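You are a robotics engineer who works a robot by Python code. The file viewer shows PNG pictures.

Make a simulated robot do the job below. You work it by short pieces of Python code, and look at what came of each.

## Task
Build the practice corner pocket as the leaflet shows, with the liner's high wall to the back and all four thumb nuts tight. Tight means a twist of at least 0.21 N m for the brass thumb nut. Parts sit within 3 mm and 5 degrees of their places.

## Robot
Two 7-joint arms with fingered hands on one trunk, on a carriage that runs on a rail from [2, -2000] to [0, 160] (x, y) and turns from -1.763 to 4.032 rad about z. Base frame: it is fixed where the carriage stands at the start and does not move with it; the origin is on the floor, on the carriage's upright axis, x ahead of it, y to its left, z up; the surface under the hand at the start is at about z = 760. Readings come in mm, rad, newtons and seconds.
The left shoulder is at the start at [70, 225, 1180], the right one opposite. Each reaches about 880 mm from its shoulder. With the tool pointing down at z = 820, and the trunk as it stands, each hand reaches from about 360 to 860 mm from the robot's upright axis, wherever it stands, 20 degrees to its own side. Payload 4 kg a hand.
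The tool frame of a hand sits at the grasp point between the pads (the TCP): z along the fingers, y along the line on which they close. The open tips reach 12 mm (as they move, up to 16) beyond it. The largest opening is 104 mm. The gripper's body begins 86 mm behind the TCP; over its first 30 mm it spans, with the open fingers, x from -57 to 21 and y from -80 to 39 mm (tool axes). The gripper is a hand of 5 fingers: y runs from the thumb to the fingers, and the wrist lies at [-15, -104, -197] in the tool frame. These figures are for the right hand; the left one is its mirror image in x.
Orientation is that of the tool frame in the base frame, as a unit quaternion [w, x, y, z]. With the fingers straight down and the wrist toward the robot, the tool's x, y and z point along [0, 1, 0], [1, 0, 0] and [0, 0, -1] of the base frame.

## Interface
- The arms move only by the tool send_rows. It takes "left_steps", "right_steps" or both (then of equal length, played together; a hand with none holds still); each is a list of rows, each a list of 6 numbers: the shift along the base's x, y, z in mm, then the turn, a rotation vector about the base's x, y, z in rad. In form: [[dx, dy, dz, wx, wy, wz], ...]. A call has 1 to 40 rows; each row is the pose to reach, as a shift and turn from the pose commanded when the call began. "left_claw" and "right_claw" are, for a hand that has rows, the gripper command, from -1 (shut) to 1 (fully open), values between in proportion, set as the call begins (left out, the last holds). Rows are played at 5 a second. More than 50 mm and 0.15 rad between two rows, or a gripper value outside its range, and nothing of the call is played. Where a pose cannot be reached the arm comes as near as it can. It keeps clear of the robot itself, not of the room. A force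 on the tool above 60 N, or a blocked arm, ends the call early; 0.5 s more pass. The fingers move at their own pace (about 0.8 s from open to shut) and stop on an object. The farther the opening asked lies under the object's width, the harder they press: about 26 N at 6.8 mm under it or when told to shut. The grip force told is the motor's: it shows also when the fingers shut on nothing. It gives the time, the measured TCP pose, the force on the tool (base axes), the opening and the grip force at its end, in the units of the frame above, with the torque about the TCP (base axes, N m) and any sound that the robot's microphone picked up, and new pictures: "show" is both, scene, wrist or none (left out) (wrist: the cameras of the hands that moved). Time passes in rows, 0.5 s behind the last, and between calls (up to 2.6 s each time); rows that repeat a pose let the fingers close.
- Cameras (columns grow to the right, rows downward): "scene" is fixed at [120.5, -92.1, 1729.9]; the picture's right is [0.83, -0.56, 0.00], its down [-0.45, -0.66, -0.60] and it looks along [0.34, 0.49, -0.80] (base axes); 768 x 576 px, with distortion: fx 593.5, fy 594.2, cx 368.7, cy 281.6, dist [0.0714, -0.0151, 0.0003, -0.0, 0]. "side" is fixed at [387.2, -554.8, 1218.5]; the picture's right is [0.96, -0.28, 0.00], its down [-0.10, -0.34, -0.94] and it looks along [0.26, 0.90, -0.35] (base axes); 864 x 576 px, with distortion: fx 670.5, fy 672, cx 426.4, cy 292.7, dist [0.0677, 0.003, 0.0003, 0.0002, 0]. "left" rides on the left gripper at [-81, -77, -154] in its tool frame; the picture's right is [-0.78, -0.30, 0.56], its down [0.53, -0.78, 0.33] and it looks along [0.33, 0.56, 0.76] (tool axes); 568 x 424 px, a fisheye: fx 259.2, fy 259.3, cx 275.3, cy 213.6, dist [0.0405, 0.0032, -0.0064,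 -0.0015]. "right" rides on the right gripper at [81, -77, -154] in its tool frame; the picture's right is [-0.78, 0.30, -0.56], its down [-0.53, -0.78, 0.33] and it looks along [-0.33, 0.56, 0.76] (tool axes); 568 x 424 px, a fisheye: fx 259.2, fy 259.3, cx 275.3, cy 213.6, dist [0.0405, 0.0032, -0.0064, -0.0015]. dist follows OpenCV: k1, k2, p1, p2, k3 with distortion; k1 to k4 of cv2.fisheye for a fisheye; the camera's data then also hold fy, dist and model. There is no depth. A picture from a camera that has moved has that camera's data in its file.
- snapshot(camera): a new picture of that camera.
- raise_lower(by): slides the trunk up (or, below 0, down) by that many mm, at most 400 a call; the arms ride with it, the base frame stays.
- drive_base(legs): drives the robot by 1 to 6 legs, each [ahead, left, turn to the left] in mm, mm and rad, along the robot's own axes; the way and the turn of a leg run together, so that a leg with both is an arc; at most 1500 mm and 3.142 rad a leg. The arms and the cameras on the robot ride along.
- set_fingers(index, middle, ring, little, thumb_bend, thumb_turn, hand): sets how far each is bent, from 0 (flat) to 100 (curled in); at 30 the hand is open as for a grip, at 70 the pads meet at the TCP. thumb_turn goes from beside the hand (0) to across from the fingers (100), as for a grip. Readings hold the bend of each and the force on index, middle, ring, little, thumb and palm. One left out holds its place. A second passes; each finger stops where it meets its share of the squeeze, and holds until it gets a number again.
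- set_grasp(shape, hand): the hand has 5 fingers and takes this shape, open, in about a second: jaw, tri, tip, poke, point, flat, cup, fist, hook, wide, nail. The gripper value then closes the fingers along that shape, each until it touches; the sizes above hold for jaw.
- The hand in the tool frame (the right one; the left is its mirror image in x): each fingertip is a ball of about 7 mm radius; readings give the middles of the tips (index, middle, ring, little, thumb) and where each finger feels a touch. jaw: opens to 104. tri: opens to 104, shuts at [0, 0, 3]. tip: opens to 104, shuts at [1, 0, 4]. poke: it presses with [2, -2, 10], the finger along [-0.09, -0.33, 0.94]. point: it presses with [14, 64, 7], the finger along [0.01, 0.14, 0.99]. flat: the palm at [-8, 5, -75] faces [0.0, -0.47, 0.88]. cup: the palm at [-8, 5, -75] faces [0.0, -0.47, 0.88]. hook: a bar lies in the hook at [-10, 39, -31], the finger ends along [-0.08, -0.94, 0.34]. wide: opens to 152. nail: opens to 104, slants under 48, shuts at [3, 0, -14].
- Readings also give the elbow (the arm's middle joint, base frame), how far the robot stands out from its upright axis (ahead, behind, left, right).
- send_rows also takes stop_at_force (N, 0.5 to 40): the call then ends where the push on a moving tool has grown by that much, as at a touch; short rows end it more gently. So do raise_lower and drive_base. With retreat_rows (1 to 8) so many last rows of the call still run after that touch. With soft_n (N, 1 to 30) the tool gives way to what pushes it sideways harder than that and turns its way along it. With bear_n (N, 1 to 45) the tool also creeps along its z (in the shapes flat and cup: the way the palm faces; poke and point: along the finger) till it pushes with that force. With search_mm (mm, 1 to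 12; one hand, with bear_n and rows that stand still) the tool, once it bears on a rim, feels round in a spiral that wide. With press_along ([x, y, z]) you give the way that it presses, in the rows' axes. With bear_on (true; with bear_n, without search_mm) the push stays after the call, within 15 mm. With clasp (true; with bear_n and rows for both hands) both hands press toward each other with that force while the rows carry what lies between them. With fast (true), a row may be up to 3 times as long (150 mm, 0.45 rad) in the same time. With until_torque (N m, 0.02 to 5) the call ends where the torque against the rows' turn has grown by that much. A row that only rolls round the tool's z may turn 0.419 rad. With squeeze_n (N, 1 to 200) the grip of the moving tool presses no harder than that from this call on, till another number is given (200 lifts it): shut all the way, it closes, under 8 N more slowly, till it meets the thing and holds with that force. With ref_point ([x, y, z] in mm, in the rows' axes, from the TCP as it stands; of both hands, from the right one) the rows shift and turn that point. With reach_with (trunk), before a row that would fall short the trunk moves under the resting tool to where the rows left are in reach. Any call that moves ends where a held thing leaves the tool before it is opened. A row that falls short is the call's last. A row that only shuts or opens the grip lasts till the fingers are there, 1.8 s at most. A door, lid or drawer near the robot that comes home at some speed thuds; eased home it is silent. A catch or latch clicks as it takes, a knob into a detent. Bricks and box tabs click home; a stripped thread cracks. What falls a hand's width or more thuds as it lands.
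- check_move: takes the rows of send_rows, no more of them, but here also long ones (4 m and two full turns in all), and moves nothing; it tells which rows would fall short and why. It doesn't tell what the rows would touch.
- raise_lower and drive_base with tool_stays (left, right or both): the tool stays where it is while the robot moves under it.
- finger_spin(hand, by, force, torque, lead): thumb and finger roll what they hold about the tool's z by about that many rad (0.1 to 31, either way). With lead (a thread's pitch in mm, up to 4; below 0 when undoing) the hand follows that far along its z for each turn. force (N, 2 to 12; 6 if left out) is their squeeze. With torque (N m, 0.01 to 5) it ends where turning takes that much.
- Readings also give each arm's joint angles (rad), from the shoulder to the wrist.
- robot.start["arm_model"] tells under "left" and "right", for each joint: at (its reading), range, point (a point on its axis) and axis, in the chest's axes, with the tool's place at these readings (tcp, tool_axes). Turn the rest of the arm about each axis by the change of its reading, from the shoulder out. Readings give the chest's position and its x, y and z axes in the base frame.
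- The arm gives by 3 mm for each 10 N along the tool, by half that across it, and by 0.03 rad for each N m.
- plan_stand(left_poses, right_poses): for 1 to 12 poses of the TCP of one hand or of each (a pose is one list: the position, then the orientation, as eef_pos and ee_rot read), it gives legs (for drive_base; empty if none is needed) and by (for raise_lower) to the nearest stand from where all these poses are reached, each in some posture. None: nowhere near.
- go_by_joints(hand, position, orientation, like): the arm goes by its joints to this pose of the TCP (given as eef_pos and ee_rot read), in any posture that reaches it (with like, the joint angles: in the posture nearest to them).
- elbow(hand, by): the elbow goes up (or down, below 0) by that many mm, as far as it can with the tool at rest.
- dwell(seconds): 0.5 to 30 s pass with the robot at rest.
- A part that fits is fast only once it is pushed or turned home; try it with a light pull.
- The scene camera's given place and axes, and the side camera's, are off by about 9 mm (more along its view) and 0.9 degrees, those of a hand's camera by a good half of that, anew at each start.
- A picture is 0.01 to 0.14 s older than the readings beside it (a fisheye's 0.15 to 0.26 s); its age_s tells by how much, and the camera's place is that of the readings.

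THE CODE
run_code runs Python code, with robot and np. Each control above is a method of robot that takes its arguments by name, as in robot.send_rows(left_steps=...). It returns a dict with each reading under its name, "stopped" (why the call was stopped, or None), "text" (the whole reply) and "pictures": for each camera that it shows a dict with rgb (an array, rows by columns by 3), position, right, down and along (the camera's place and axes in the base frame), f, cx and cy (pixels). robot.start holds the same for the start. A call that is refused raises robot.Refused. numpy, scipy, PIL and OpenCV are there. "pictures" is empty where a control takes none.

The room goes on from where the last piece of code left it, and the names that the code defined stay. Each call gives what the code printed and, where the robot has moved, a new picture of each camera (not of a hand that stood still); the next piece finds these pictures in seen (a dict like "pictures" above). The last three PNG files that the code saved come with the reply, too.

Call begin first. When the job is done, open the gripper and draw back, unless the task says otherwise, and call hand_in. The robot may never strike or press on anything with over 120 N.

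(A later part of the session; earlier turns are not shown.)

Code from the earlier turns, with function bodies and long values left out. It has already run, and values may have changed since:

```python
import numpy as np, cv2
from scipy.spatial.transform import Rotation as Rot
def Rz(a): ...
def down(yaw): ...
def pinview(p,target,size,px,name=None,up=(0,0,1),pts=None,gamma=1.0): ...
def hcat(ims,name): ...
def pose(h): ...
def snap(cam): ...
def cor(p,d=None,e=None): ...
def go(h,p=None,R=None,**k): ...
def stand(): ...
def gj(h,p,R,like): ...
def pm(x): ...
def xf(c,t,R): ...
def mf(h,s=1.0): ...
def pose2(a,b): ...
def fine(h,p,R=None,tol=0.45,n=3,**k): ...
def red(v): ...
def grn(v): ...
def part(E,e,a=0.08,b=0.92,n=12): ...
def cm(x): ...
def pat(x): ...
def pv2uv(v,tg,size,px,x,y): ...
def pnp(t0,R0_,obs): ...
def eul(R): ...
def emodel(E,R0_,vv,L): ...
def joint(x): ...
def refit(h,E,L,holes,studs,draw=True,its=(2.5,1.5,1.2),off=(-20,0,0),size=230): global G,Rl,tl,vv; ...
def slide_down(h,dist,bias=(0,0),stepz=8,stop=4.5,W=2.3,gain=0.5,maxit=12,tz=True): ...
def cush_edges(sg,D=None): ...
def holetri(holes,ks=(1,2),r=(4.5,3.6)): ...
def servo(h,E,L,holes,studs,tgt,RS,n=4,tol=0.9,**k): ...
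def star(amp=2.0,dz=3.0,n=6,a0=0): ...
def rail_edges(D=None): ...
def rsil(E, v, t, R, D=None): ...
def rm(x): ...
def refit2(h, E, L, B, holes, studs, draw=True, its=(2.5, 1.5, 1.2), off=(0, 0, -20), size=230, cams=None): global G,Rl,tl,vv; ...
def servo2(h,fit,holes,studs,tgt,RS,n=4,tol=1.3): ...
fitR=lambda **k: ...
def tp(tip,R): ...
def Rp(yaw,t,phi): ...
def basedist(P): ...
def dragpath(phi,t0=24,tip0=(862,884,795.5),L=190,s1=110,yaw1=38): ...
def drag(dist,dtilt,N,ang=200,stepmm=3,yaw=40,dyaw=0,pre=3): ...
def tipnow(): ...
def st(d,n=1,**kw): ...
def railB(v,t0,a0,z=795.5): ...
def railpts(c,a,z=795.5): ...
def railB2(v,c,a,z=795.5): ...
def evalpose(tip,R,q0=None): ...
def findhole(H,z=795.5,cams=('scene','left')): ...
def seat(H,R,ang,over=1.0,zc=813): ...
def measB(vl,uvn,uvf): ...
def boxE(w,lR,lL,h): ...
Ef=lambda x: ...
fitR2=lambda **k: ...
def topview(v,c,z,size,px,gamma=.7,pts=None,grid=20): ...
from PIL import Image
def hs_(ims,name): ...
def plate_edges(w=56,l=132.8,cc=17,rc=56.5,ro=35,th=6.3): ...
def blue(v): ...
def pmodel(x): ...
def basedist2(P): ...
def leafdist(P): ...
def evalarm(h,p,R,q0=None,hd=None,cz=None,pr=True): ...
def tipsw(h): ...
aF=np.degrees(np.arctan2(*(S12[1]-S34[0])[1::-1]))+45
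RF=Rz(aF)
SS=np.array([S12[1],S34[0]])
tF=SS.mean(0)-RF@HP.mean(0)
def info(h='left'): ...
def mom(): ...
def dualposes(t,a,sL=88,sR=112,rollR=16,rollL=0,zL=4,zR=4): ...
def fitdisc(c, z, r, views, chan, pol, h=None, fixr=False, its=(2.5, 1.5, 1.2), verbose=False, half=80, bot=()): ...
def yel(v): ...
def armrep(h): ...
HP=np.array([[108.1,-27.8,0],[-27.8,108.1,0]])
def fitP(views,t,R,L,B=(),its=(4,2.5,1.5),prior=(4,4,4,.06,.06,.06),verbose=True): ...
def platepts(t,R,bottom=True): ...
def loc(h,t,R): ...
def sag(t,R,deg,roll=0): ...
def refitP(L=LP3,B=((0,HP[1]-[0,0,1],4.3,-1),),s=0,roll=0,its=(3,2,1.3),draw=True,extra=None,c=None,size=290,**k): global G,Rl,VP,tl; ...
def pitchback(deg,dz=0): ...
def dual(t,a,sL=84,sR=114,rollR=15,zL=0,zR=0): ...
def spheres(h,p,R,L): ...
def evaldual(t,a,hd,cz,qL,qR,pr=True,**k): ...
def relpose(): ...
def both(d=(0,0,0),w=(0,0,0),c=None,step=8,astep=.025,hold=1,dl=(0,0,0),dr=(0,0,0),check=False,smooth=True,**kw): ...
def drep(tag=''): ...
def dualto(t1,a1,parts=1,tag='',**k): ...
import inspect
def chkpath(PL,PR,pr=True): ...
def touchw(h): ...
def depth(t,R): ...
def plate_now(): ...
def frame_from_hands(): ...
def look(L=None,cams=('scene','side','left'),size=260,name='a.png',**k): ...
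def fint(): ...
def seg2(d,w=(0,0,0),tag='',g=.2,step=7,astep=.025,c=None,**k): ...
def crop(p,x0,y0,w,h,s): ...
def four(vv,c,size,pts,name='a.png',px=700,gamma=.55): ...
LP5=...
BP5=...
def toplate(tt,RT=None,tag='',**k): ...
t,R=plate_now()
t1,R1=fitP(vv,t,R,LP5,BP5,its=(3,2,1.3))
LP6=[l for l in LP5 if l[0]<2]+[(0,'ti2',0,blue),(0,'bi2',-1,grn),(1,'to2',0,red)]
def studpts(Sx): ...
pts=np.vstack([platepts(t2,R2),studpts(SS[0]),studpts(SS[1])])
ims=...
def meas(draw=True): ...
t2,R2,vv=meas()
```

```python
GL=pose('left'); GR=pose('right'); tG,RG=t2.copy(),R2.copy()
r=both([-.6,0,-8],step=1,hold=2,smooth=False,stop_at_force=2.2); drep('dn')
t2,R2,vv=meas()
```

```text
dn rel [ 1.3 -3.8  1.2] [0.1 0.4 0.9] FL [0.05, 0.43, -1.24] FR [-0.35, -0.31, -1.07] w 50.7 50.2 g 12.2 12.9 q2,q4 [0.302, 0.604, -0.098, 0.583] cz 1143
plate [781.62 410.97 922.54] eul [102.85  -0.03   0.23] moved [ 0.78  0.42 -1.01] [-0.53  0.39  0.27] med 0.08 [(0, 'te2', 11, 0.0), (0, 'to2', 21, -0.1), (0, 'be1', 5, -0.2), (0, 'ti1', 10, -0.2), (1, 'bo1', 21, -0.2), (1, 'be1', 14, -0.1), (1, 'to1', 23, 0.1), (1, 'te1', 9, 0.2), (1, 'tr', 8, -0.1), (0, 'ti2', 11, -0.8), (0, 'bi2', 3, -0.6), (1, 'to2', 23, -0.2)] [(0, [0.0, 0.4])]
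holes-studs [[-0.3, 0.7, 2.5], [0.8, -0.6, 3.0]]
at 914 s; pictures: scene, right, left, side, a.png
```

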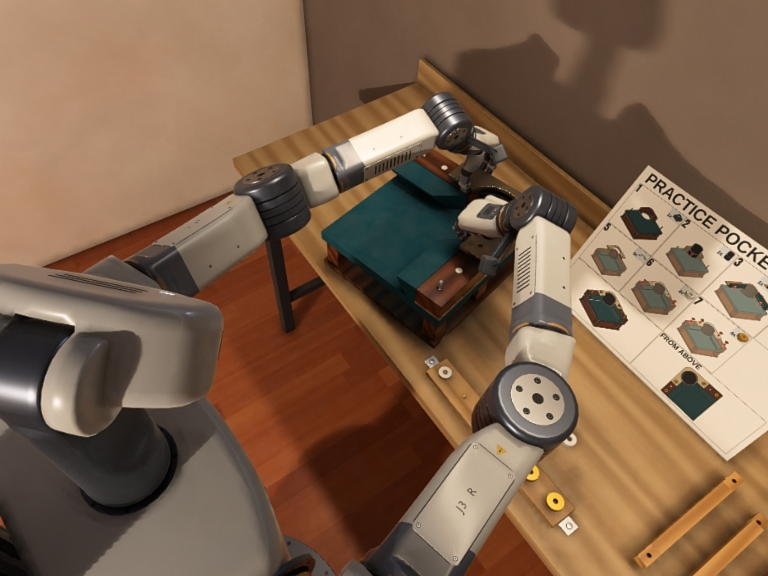

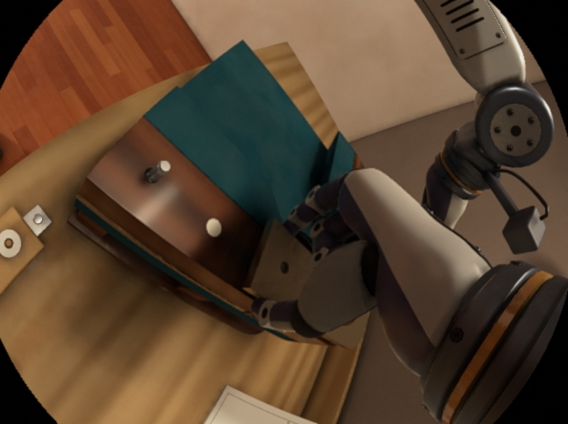

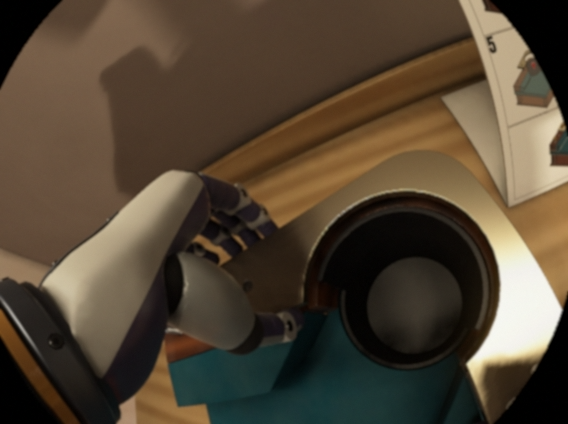

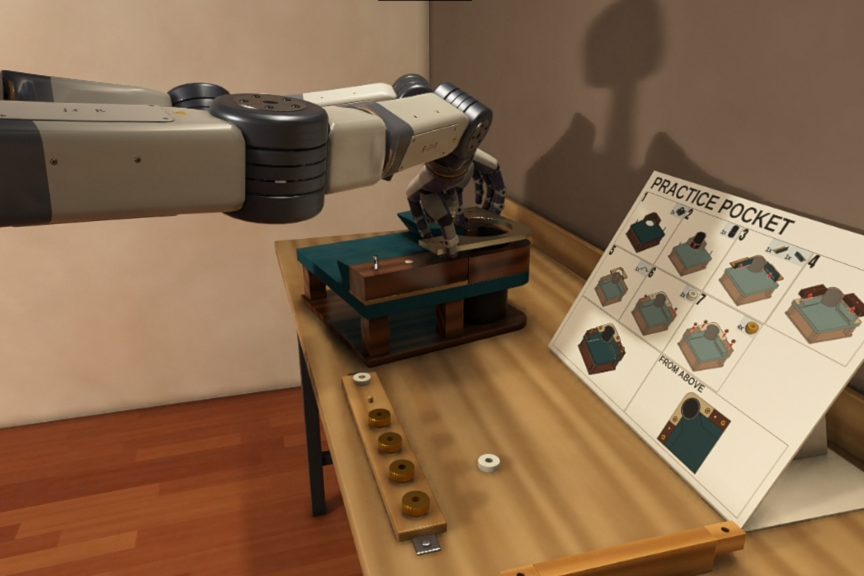

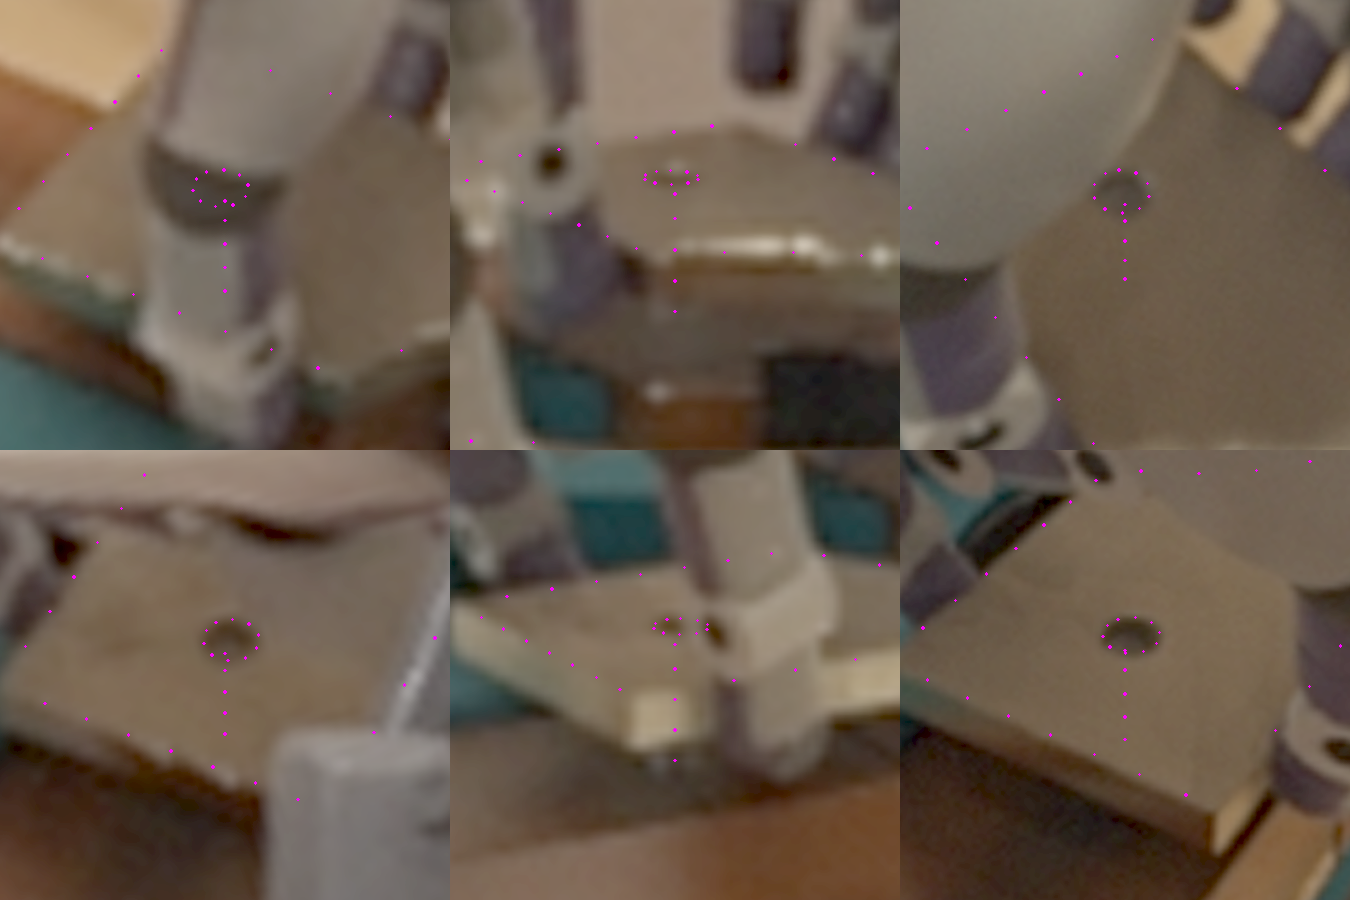

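```python
GL=pose('left'); GR=pose('right'); tG,RG=t2.copy(),R2.copy()
r=both([-.2,0,-10],w=[0,0,np.radians(-.25)],step=1,hold=2,smooth=False,stop_at_force=2.5); drep('dn'); info('left'); info('right')
t2,R2,vv=meas()
```

```text
> stopped in row 11 (left hand): the force on the tool changed by as much as was asked; the commanded pose now lies on the row's line, as far along as the tool got
dn rel [ 0.4 -2.8 -0.3] [0.4 0.3 0.4] FL [-1.3, -0.3, -1.6] FR [0.9, 0.9, -1.7] w 50.7 50.2 g 11.8 13.4 q2,q4 [0.305, 0.611, -0.098, 0.586] cz 1143
   tips [-6.5, 32.2, 4.4] [0.2, -35.3, 3.7] touch [[-5.4, 28.0, 3.5], [10.8, 28.0, 4.2], [27.5, 28.3, -0.2], [0.9, -30.1, 4.0]]
   tips [0.0, 33.2, 3.7] [0.5, -34.6, 3.0] touch [[0.2, 29.5, 3.6], [0.0, -28.4, 2.6]]
plate [780.77 410.45 914.67] eul [102.49  -0.29  -0.2 ] moved [-0.4  -1.03  0.56] [ 0.63 -0.39 -0.33] med 0.10 [(0, 'te2', 13, -0.0), (0, 'to2', 21, -0.1), (0, 'be1', 1, 0.0), (0, 'ti1', 10, -0.2), (1, 'bo1', 22, -0.2), (1, 'be1', 14, 0.2), (1, 'to1', 23, 0.1), (1, 'te1', 13, -0.2), (1, 'tr', 9, -0.3), (0, 'ti2', 11, -0.6), (0, 'bi2', 3, -0.5), (1, 'to2', 23, -0.2)] [(0, [0.2, -0.5])]
holes-studs [[-0.5, 0.1, -4.7], [-0.4, -0.5, -5.9]]
at 916 s; pictures: scene, right, left, side, a.png
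```

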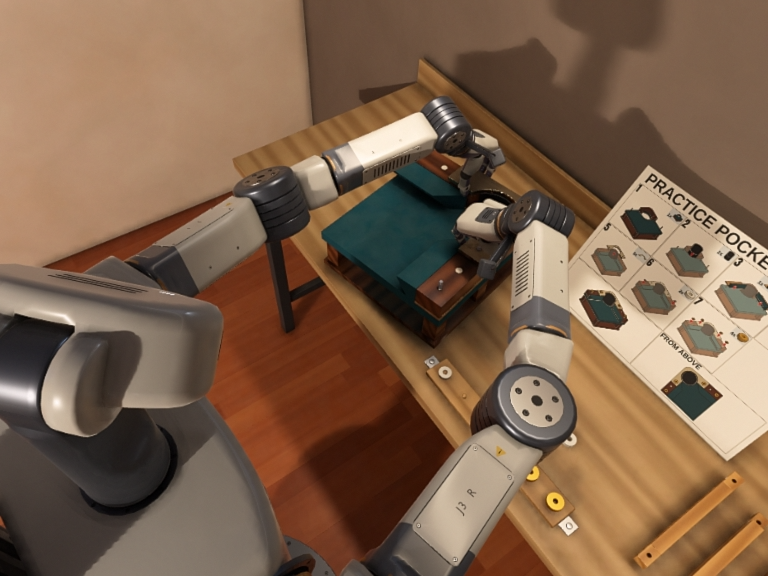

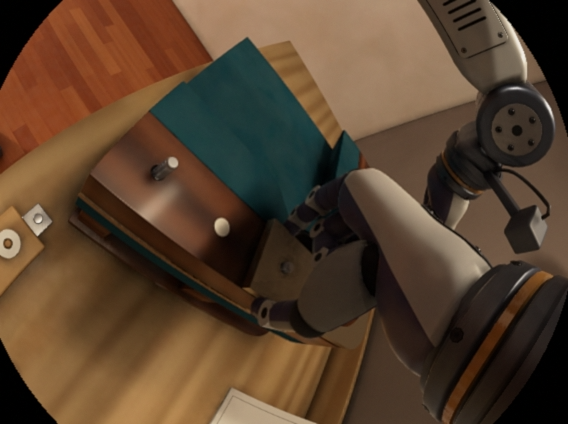

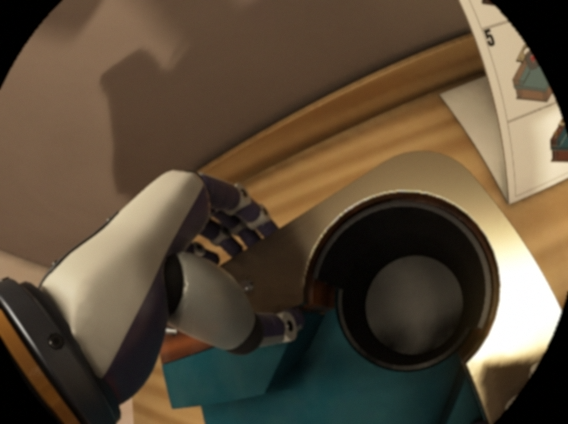

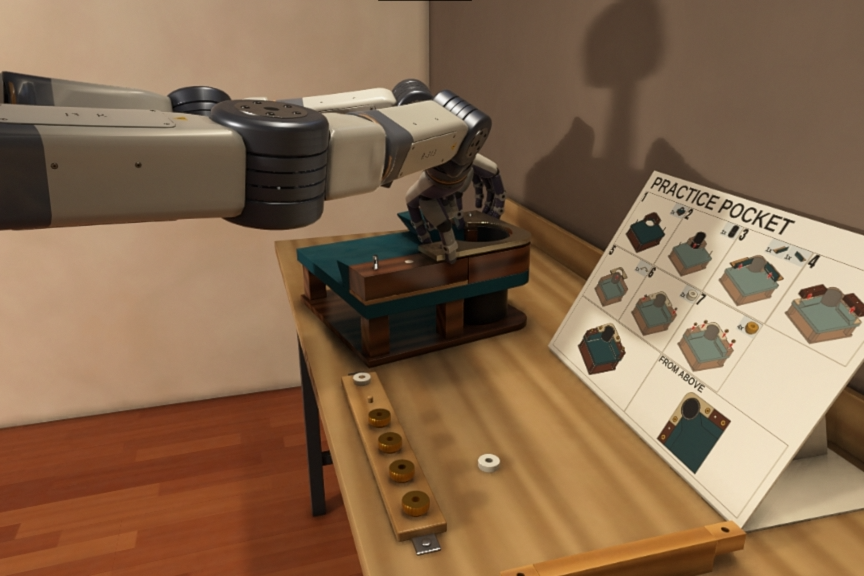

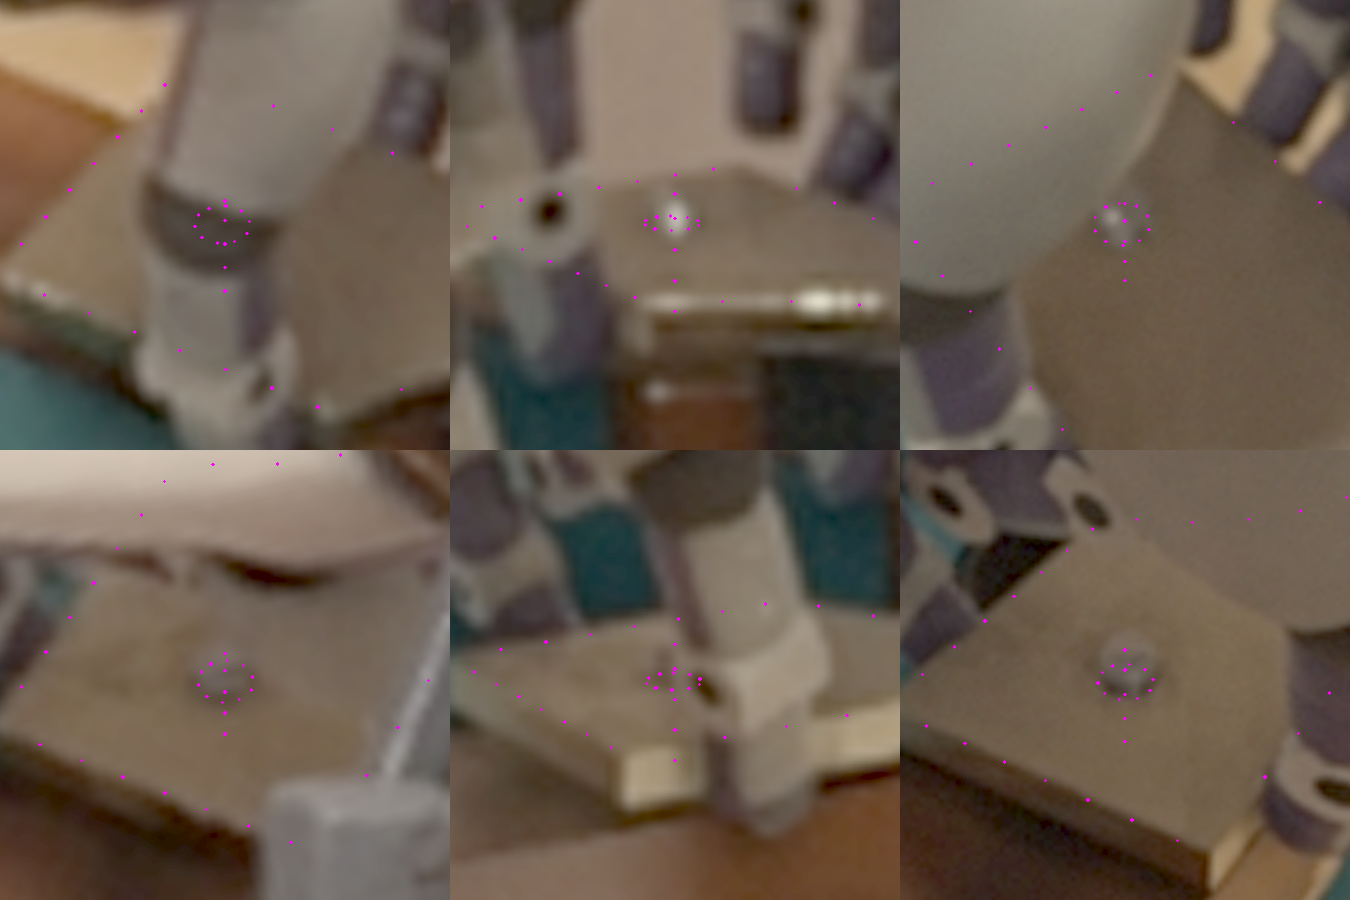

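```python
r=both([0,0,-1.5],step=.7,hold=2,smooth=False,stop_at_force=2.5); drep('dn')
for sq in (5,2.5,1.2):
    r=both([0,0,0],hold=4,left_claw=-.6,right_claw=-.6,squeeze_n=sq); drep('sq%g'%sq)
t2,R2,vv=meas()
```

```text
> stopped in row 4 (left hand): the force on the tool changed by as much as was asked; the commanded pose now lies on the row's line, as far along as the tool got
dn rel [ 0.  -2.1  0.7] [0.  0.5 0.2] FL [0.0, 1.2, -0.3] FR [0.0, 0.0, -1.0] w 50.8 50.2 g 11.8 13.3 q2,q4 [0.302, 0.6, -0.099, 0.581] cz 1144
sq5 rel [ 0.3 -2.5  0.3] [0.2 0.5 0.4] FL [0.09, 0.43, 0.23] FR [-0.03, 0.23, -0.41] w 51.8 52.1 g 5.1 5.2 q2,q4 [0.302, 0.602, -0.099, 0.581] cz 1144
sq2.5 rel [ 0.4 -2.6 -0.1] [0.2 0.5 0.4] FL [0.41, 0.34, -0.12] FR [0.16, -0.1, -1.2] w 52.8 54.1 g 2.6 2.4 q2,q4 [0.302, 0.602, -0.099, 0.581] cz 1144
sq1.2 rel [ 0.3 -2.5 -0.1] [0.2 0.5 0.4] FL [0.56, 0.45, -0.1] FR [-0.35, -0.04, -0.96] w 53.3 54.9 g 1.5 1.1 q2,q4 [0.302, 0.602, -0.101, 0.579] cz 1144
plate [780.83 410.83 911.7 ] eul [102.62  -2.03   0.96] moved [-0.42 -0.8  -2.12] [ 2.12  0.95 -0.26] med 0.11 [(0, 'te2', 11, -0.0), (0, 'to2', 21, -0.0), (0, 'be1', 3, 0.2), (0, 'ti1', 13, -0.2), (1, 'bo1', 24, 0.0), (1, 'be1', 14, 0.2), (1, 'to1', 20, -0.0), (1, 'te1', 13, -0.2), (1, 'tr', 6, -0.6), (0, 'ti2', 11, -0.7), (0, 'bi2', 3, -0.8), (1, 'to2', 23, -0.1)] [(0, [0.4, -0.8])]
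holes-studs [[-0.6, 0.5, -4.9], [-0.2, -0.4, -7.5]]
at 922 s; pictures: scene, right, side, a.png
```

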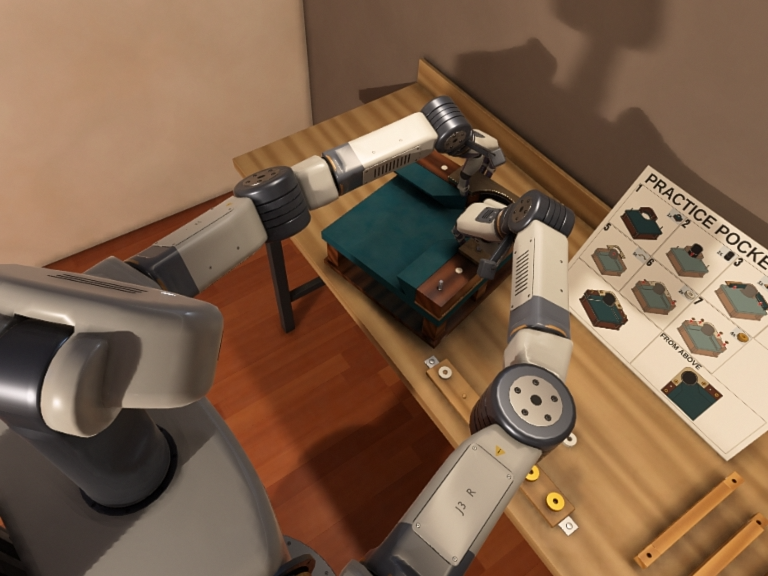

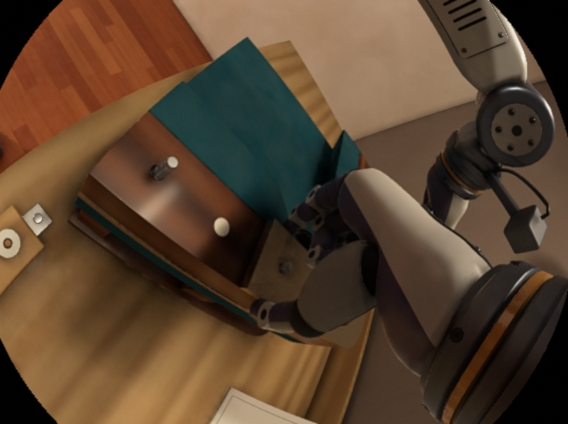

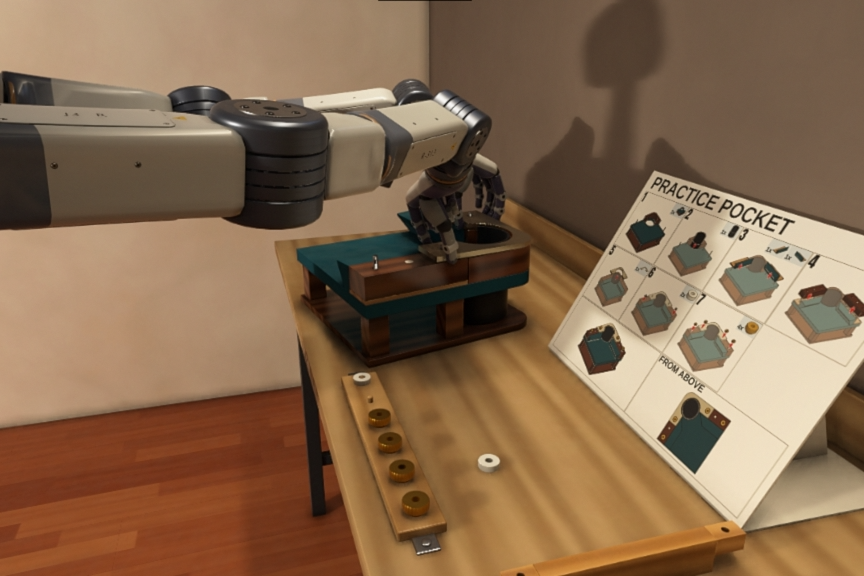

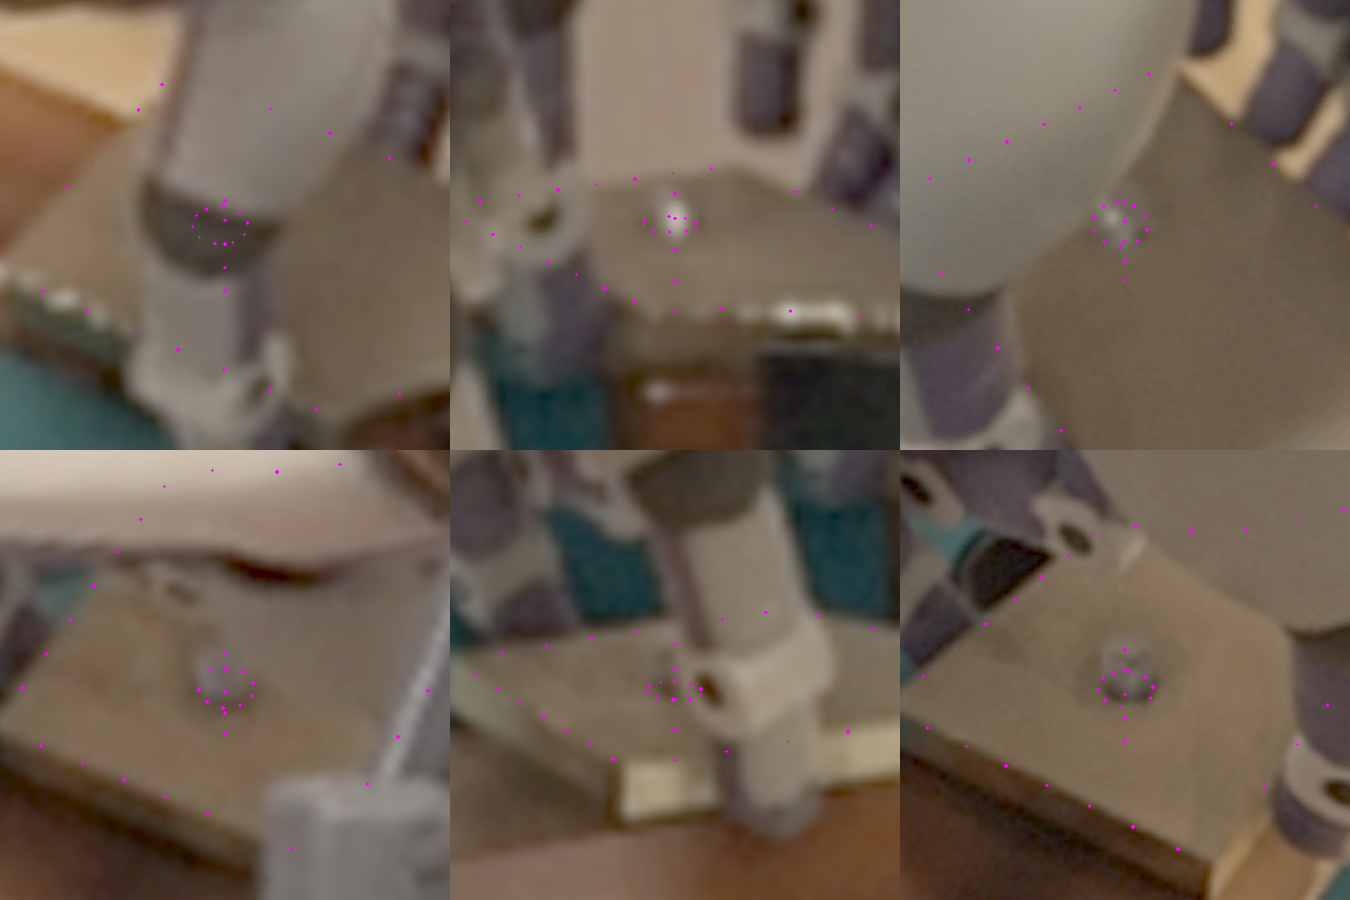

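```python
tP,RP=t2.copy(),R2.copy()
r=both([0,0,0],hold=3,left_claw=.25,right_claw=.25,squeeze_n=200); drep('open')
r=both([0,0,30],step=6,hold=2); drep('up')
def measP(t,R,L=None,B=None):
    vv=[cor(snap(c)) for c in('scene','side','left','right')]
    t2,R2=fitP(vv,t,R,LP6 if L is None else L,BP5[:0] if B is None else B,its=(2.5,2,1.3)); print('holes-studs',(HP@R2.T+t2-SS).round(1).tolist())
    four(vv,t2+R2@[30,30,-10],240,np.vstack([platepts(t2,R2),SS])); return t2,R2,vv
tP,RP,vv=measP(tP,RP)
```

```text
open rel [ 0.5 -2.5 -0.7] [0.4 0.4 0.4] FL [0.13, 0.26, 0.14] FR [0.1, 0.01, -0.26] w 65.2 67.8 g 0.0 0.1 q2,q4 [0.304, 0.606, -0.101, 0.578] cz 1144
up rel [ 2.1 -2.9  0.7] [0.3 0.4 0.4] FL [0.21, 0.03, 0.25] FR [0.17, -0.11, -0.01] w 65.2 67.8 g 0.1 0.0 q2,q4 [0.307, 0.621, -0.093, 0.599] cz 1144
plate [784.28 412.7  908.59] eul [103.13  -0.58   1.08] moved [ 3.45  1.87 -3.11] [-1.43 -0.21  0.51] med 0.17 [(0, 'te2', 12, 0.5), (0, 'to2', 21, 0.6), (0, 'be1', 14, -0.0), (0, 'ti1', 14, -0.1), (1, 'bo1', 24, -0.0), (1, 'be1', 1, 0.9), (1, 'to1', 23, 0.0), (1, 'te1', 9, 0.9), (1, 'tr', 9, -0.1), (0, 'ti2', 0, None), (0, 'bi2', 13, 0.7), (1, 'to2', 24, 0.0)] []
holes-studs [[1.8, 2.4, -10.8], [3.7, 0.6, -9.7]]
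at 925 s; pictures: scene, right, left, side, a.png
```

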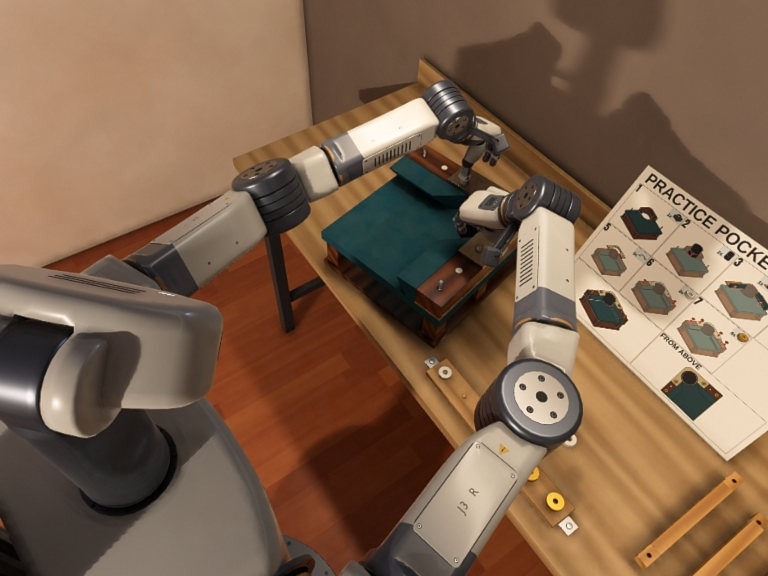

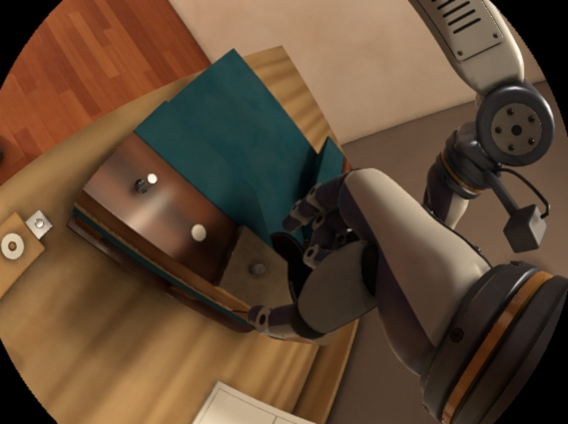

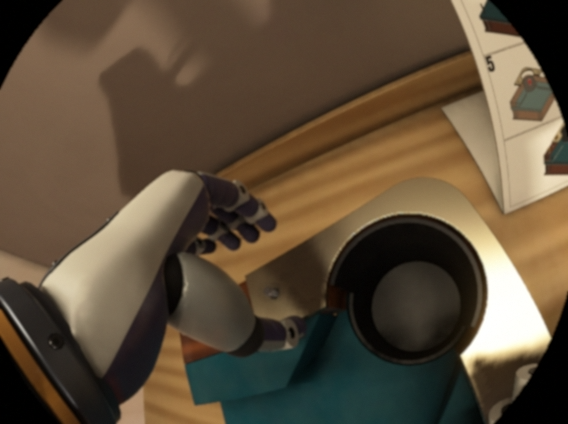

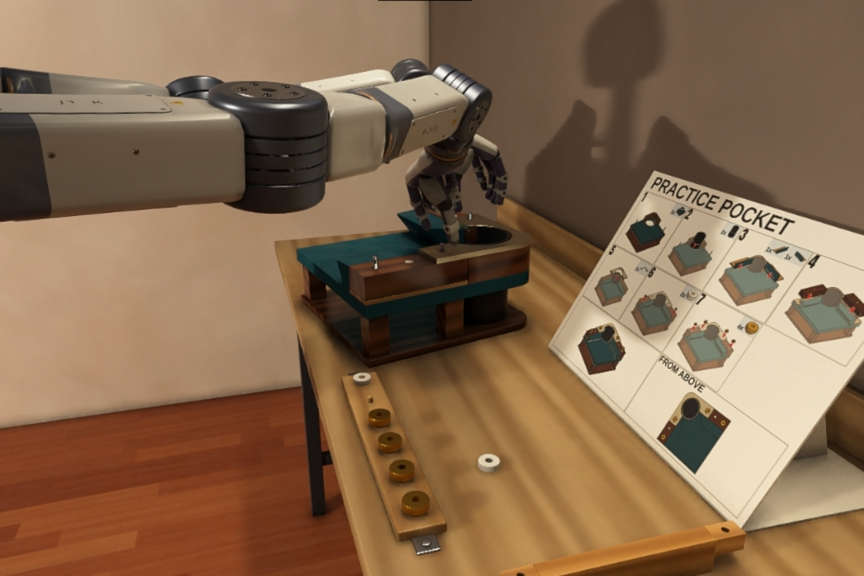

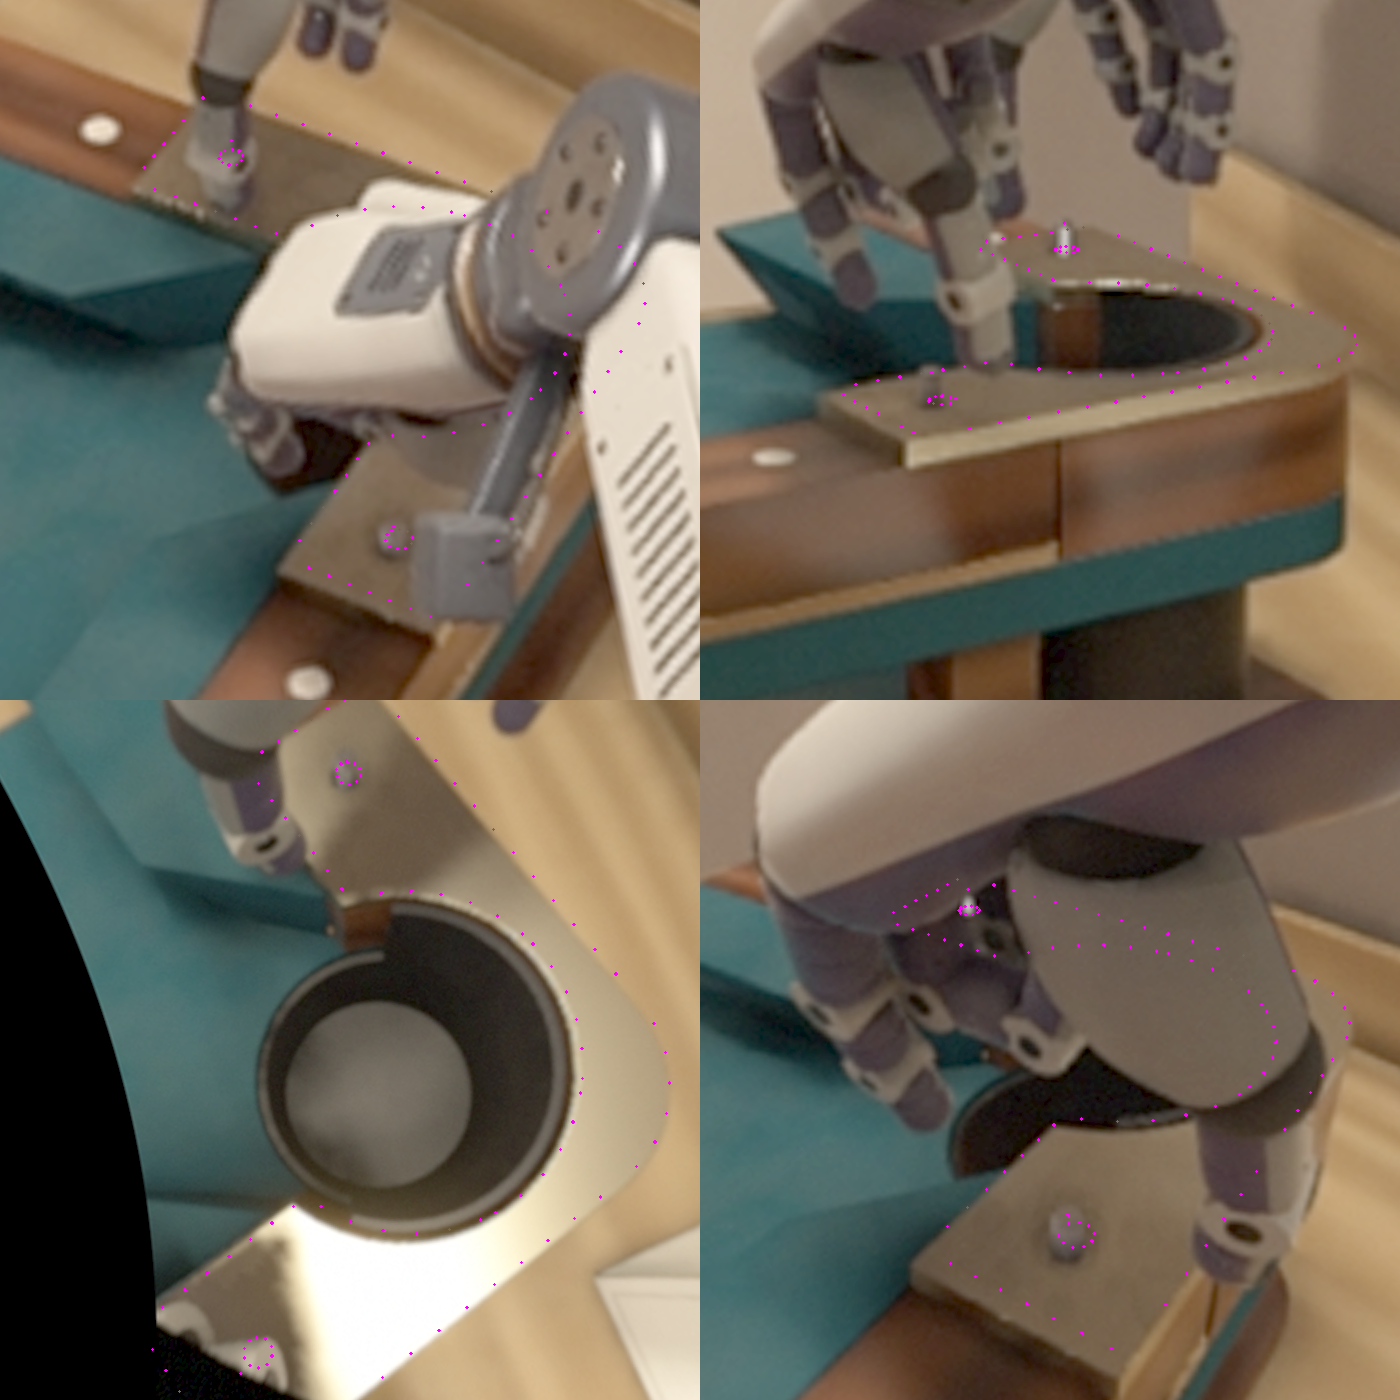

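```python
r=both([-15,0,55],step=15,hold=1); drep('up')
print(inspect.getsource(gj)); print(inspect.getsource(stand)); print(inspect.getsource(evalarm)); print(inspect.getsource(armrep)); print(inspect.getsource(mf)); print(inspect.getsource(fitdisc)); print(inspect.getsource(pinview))
go('right',[600,200,1010],down(60),step=30)
go('right',[470,-120,1010],down(0),step=35,hold=1)
vv=[cor(snap(c)) for c in('scene','side','left')]
hcat([pinview(v,tF+RF@[30,30,-10],240,600,pts=np.vstack([platepts(tF,RF),SS]),gamma=.55) for v in vv],'a.png')
```

```text
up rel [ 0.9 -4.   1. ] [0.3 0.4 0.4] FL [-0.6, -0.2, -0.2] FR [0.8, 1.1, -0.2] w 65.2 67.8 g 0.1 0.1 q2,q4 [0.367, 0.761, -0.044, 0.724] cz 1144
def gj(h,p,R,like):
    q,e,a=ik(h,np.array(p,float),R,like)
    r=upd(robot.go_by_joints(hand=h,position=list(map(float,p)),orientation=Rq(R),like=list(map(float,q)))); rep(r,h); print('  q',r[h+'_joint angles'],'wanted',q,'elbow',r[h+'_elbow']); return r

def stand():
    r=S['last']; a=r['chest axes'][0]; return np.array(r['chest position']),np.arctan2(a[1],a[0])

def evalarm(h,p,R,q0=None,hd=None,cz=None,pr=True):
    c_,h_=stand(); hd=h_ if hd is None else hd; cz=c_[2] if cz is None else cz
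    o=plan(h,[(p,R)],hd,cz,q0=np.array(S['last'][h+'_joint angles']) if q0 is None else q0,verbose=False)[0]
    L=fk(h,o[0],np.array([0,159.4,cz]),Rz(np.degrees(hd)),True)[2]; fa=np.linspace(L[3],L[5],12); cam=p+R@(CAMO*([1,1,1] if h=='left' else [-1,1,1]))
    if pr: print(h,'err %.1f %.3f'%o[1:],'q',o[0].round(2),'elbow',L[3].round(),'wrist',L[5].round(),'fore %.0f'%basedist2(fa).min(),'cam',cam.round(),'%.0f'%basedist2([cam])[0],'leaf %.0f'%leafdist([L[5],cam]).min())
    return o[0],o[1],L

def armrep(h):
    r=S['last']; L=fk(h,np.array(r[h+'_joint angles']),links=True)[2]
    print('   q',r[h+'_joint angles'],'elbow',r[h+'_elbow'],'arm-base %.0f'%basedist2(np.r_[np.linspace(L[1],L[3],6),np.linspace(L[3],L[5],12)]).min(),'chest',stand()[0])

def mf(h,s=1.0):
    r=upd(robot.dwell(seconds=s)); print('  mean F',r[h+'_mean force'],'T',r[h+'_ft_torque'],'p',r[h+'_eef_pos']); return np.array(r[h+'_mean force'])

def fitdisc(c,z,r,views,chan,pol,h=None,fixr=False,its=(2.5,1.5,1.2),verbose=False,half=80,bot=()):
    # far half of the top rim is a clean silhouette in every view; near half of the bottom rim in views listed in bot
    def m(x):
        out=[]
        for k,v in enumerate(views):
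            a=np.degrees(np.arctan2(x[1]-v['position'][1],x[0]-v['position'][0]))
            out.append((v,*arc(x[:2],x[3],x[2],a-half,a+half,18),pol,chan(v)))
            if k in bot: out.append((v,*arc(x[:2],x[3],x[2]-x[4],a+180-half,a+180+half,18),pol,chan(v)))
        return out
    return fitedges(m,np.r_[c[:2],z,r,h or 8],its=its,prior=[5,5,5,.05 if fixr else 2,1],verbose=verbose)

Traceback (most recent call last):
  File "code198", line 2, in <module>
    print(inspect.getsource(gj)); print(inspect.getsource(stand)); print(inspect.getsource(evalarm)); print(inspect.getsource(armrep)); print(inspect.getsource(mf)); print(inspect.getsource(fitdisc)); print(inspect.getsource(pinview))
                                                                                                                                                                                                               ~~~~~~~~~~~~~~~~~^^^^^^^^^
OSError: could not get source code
at 926 s; pictures: scene, right, left, side
```

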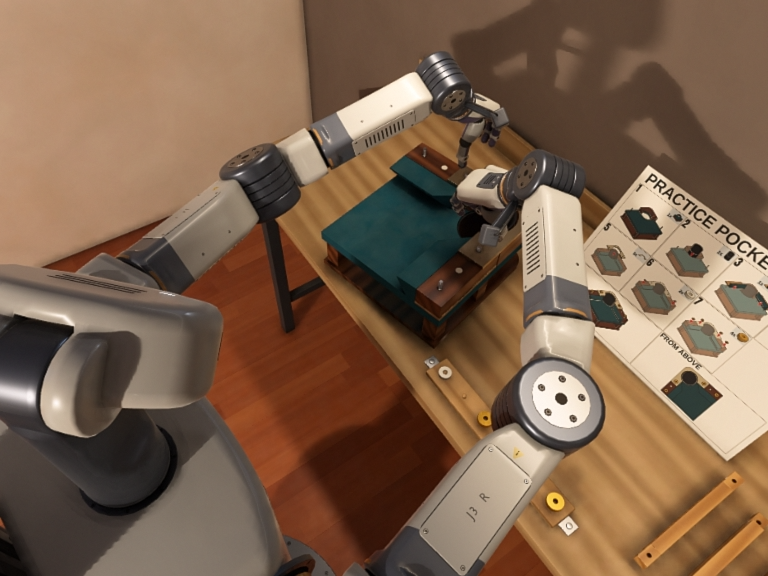

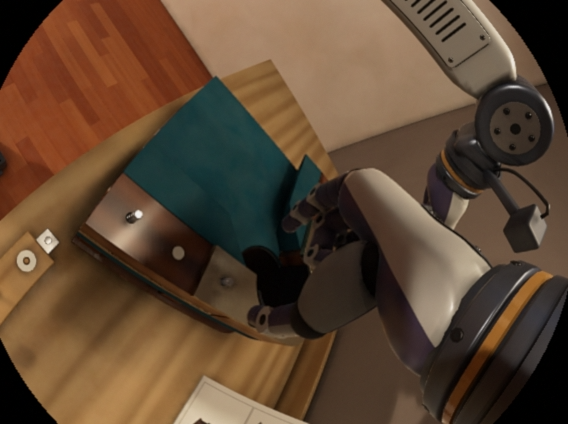

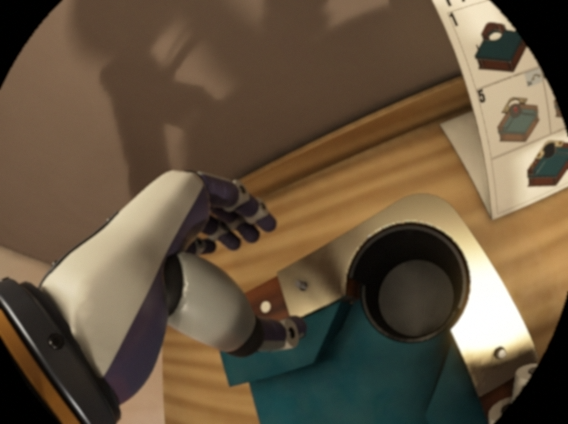

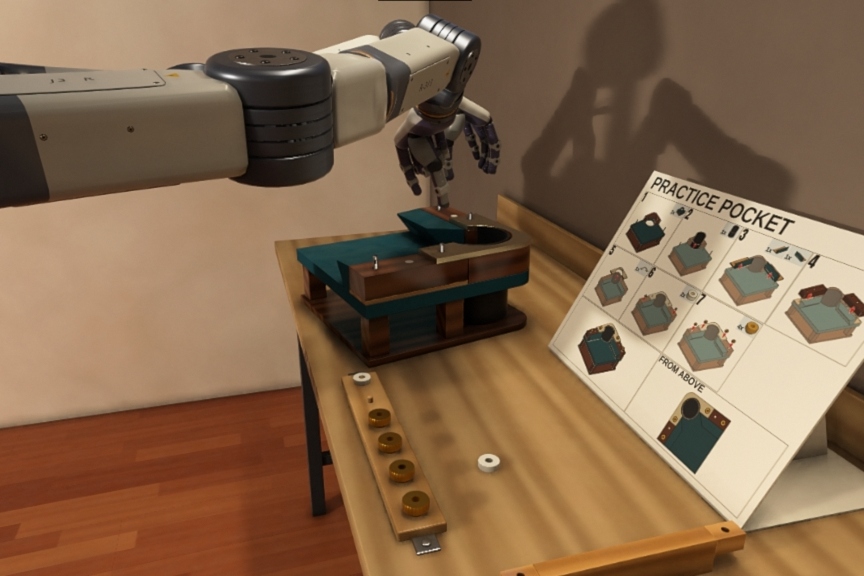

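```python
go('right',[600,200,1010],down(60),step=30)
go('right',[470,-120,1010],down(0),step=35,hold=1)
vv=[cor(snap(c)) for c in('scene','side','left')]
hcat([pinview(v,tF+RF@[30,30,-10],240,600,pts=np.vstack([platepts(tF,RF),SS]),gamma=.55) for v in vv],'a.png')
hcat([pinview(v,tF+RF@[30,30,-10],240,600,gamma=.55) for v in vv],'b.png')
```

```text
t=928.1 right p=[ 599.3  198.2 1009.6] yaw,ry,rx=[59.87 -0.36 -0.02] F=[ 0.   0.5 -0.1] T=[ 0.01  0.01 -0.03] w=67.8 g=0.0 ff=[0.0, 0.1, 0.0, 0.0, 0.0, 0.1] stop=None
   > right joints allow a turn about the tool's z of: [2.967, -1.745]
t=930.8 right p=[ 471.3 -117.6 1010.2] yaw,ry,rx=[0.   0.32 0.16] F=[-0.2 -0.1  0.3] T=[-0.01  0.04  0.  ] w=67.8 g=0.0 ff=[0.0, 0.0, 0.0, 0.0, 0.1, 0.1] stop=None
   > right joints allow a turn about the tool's z of: [2.094, -3.84]
at 931 s; pictures: scene, right, side, a.png, b.png
```

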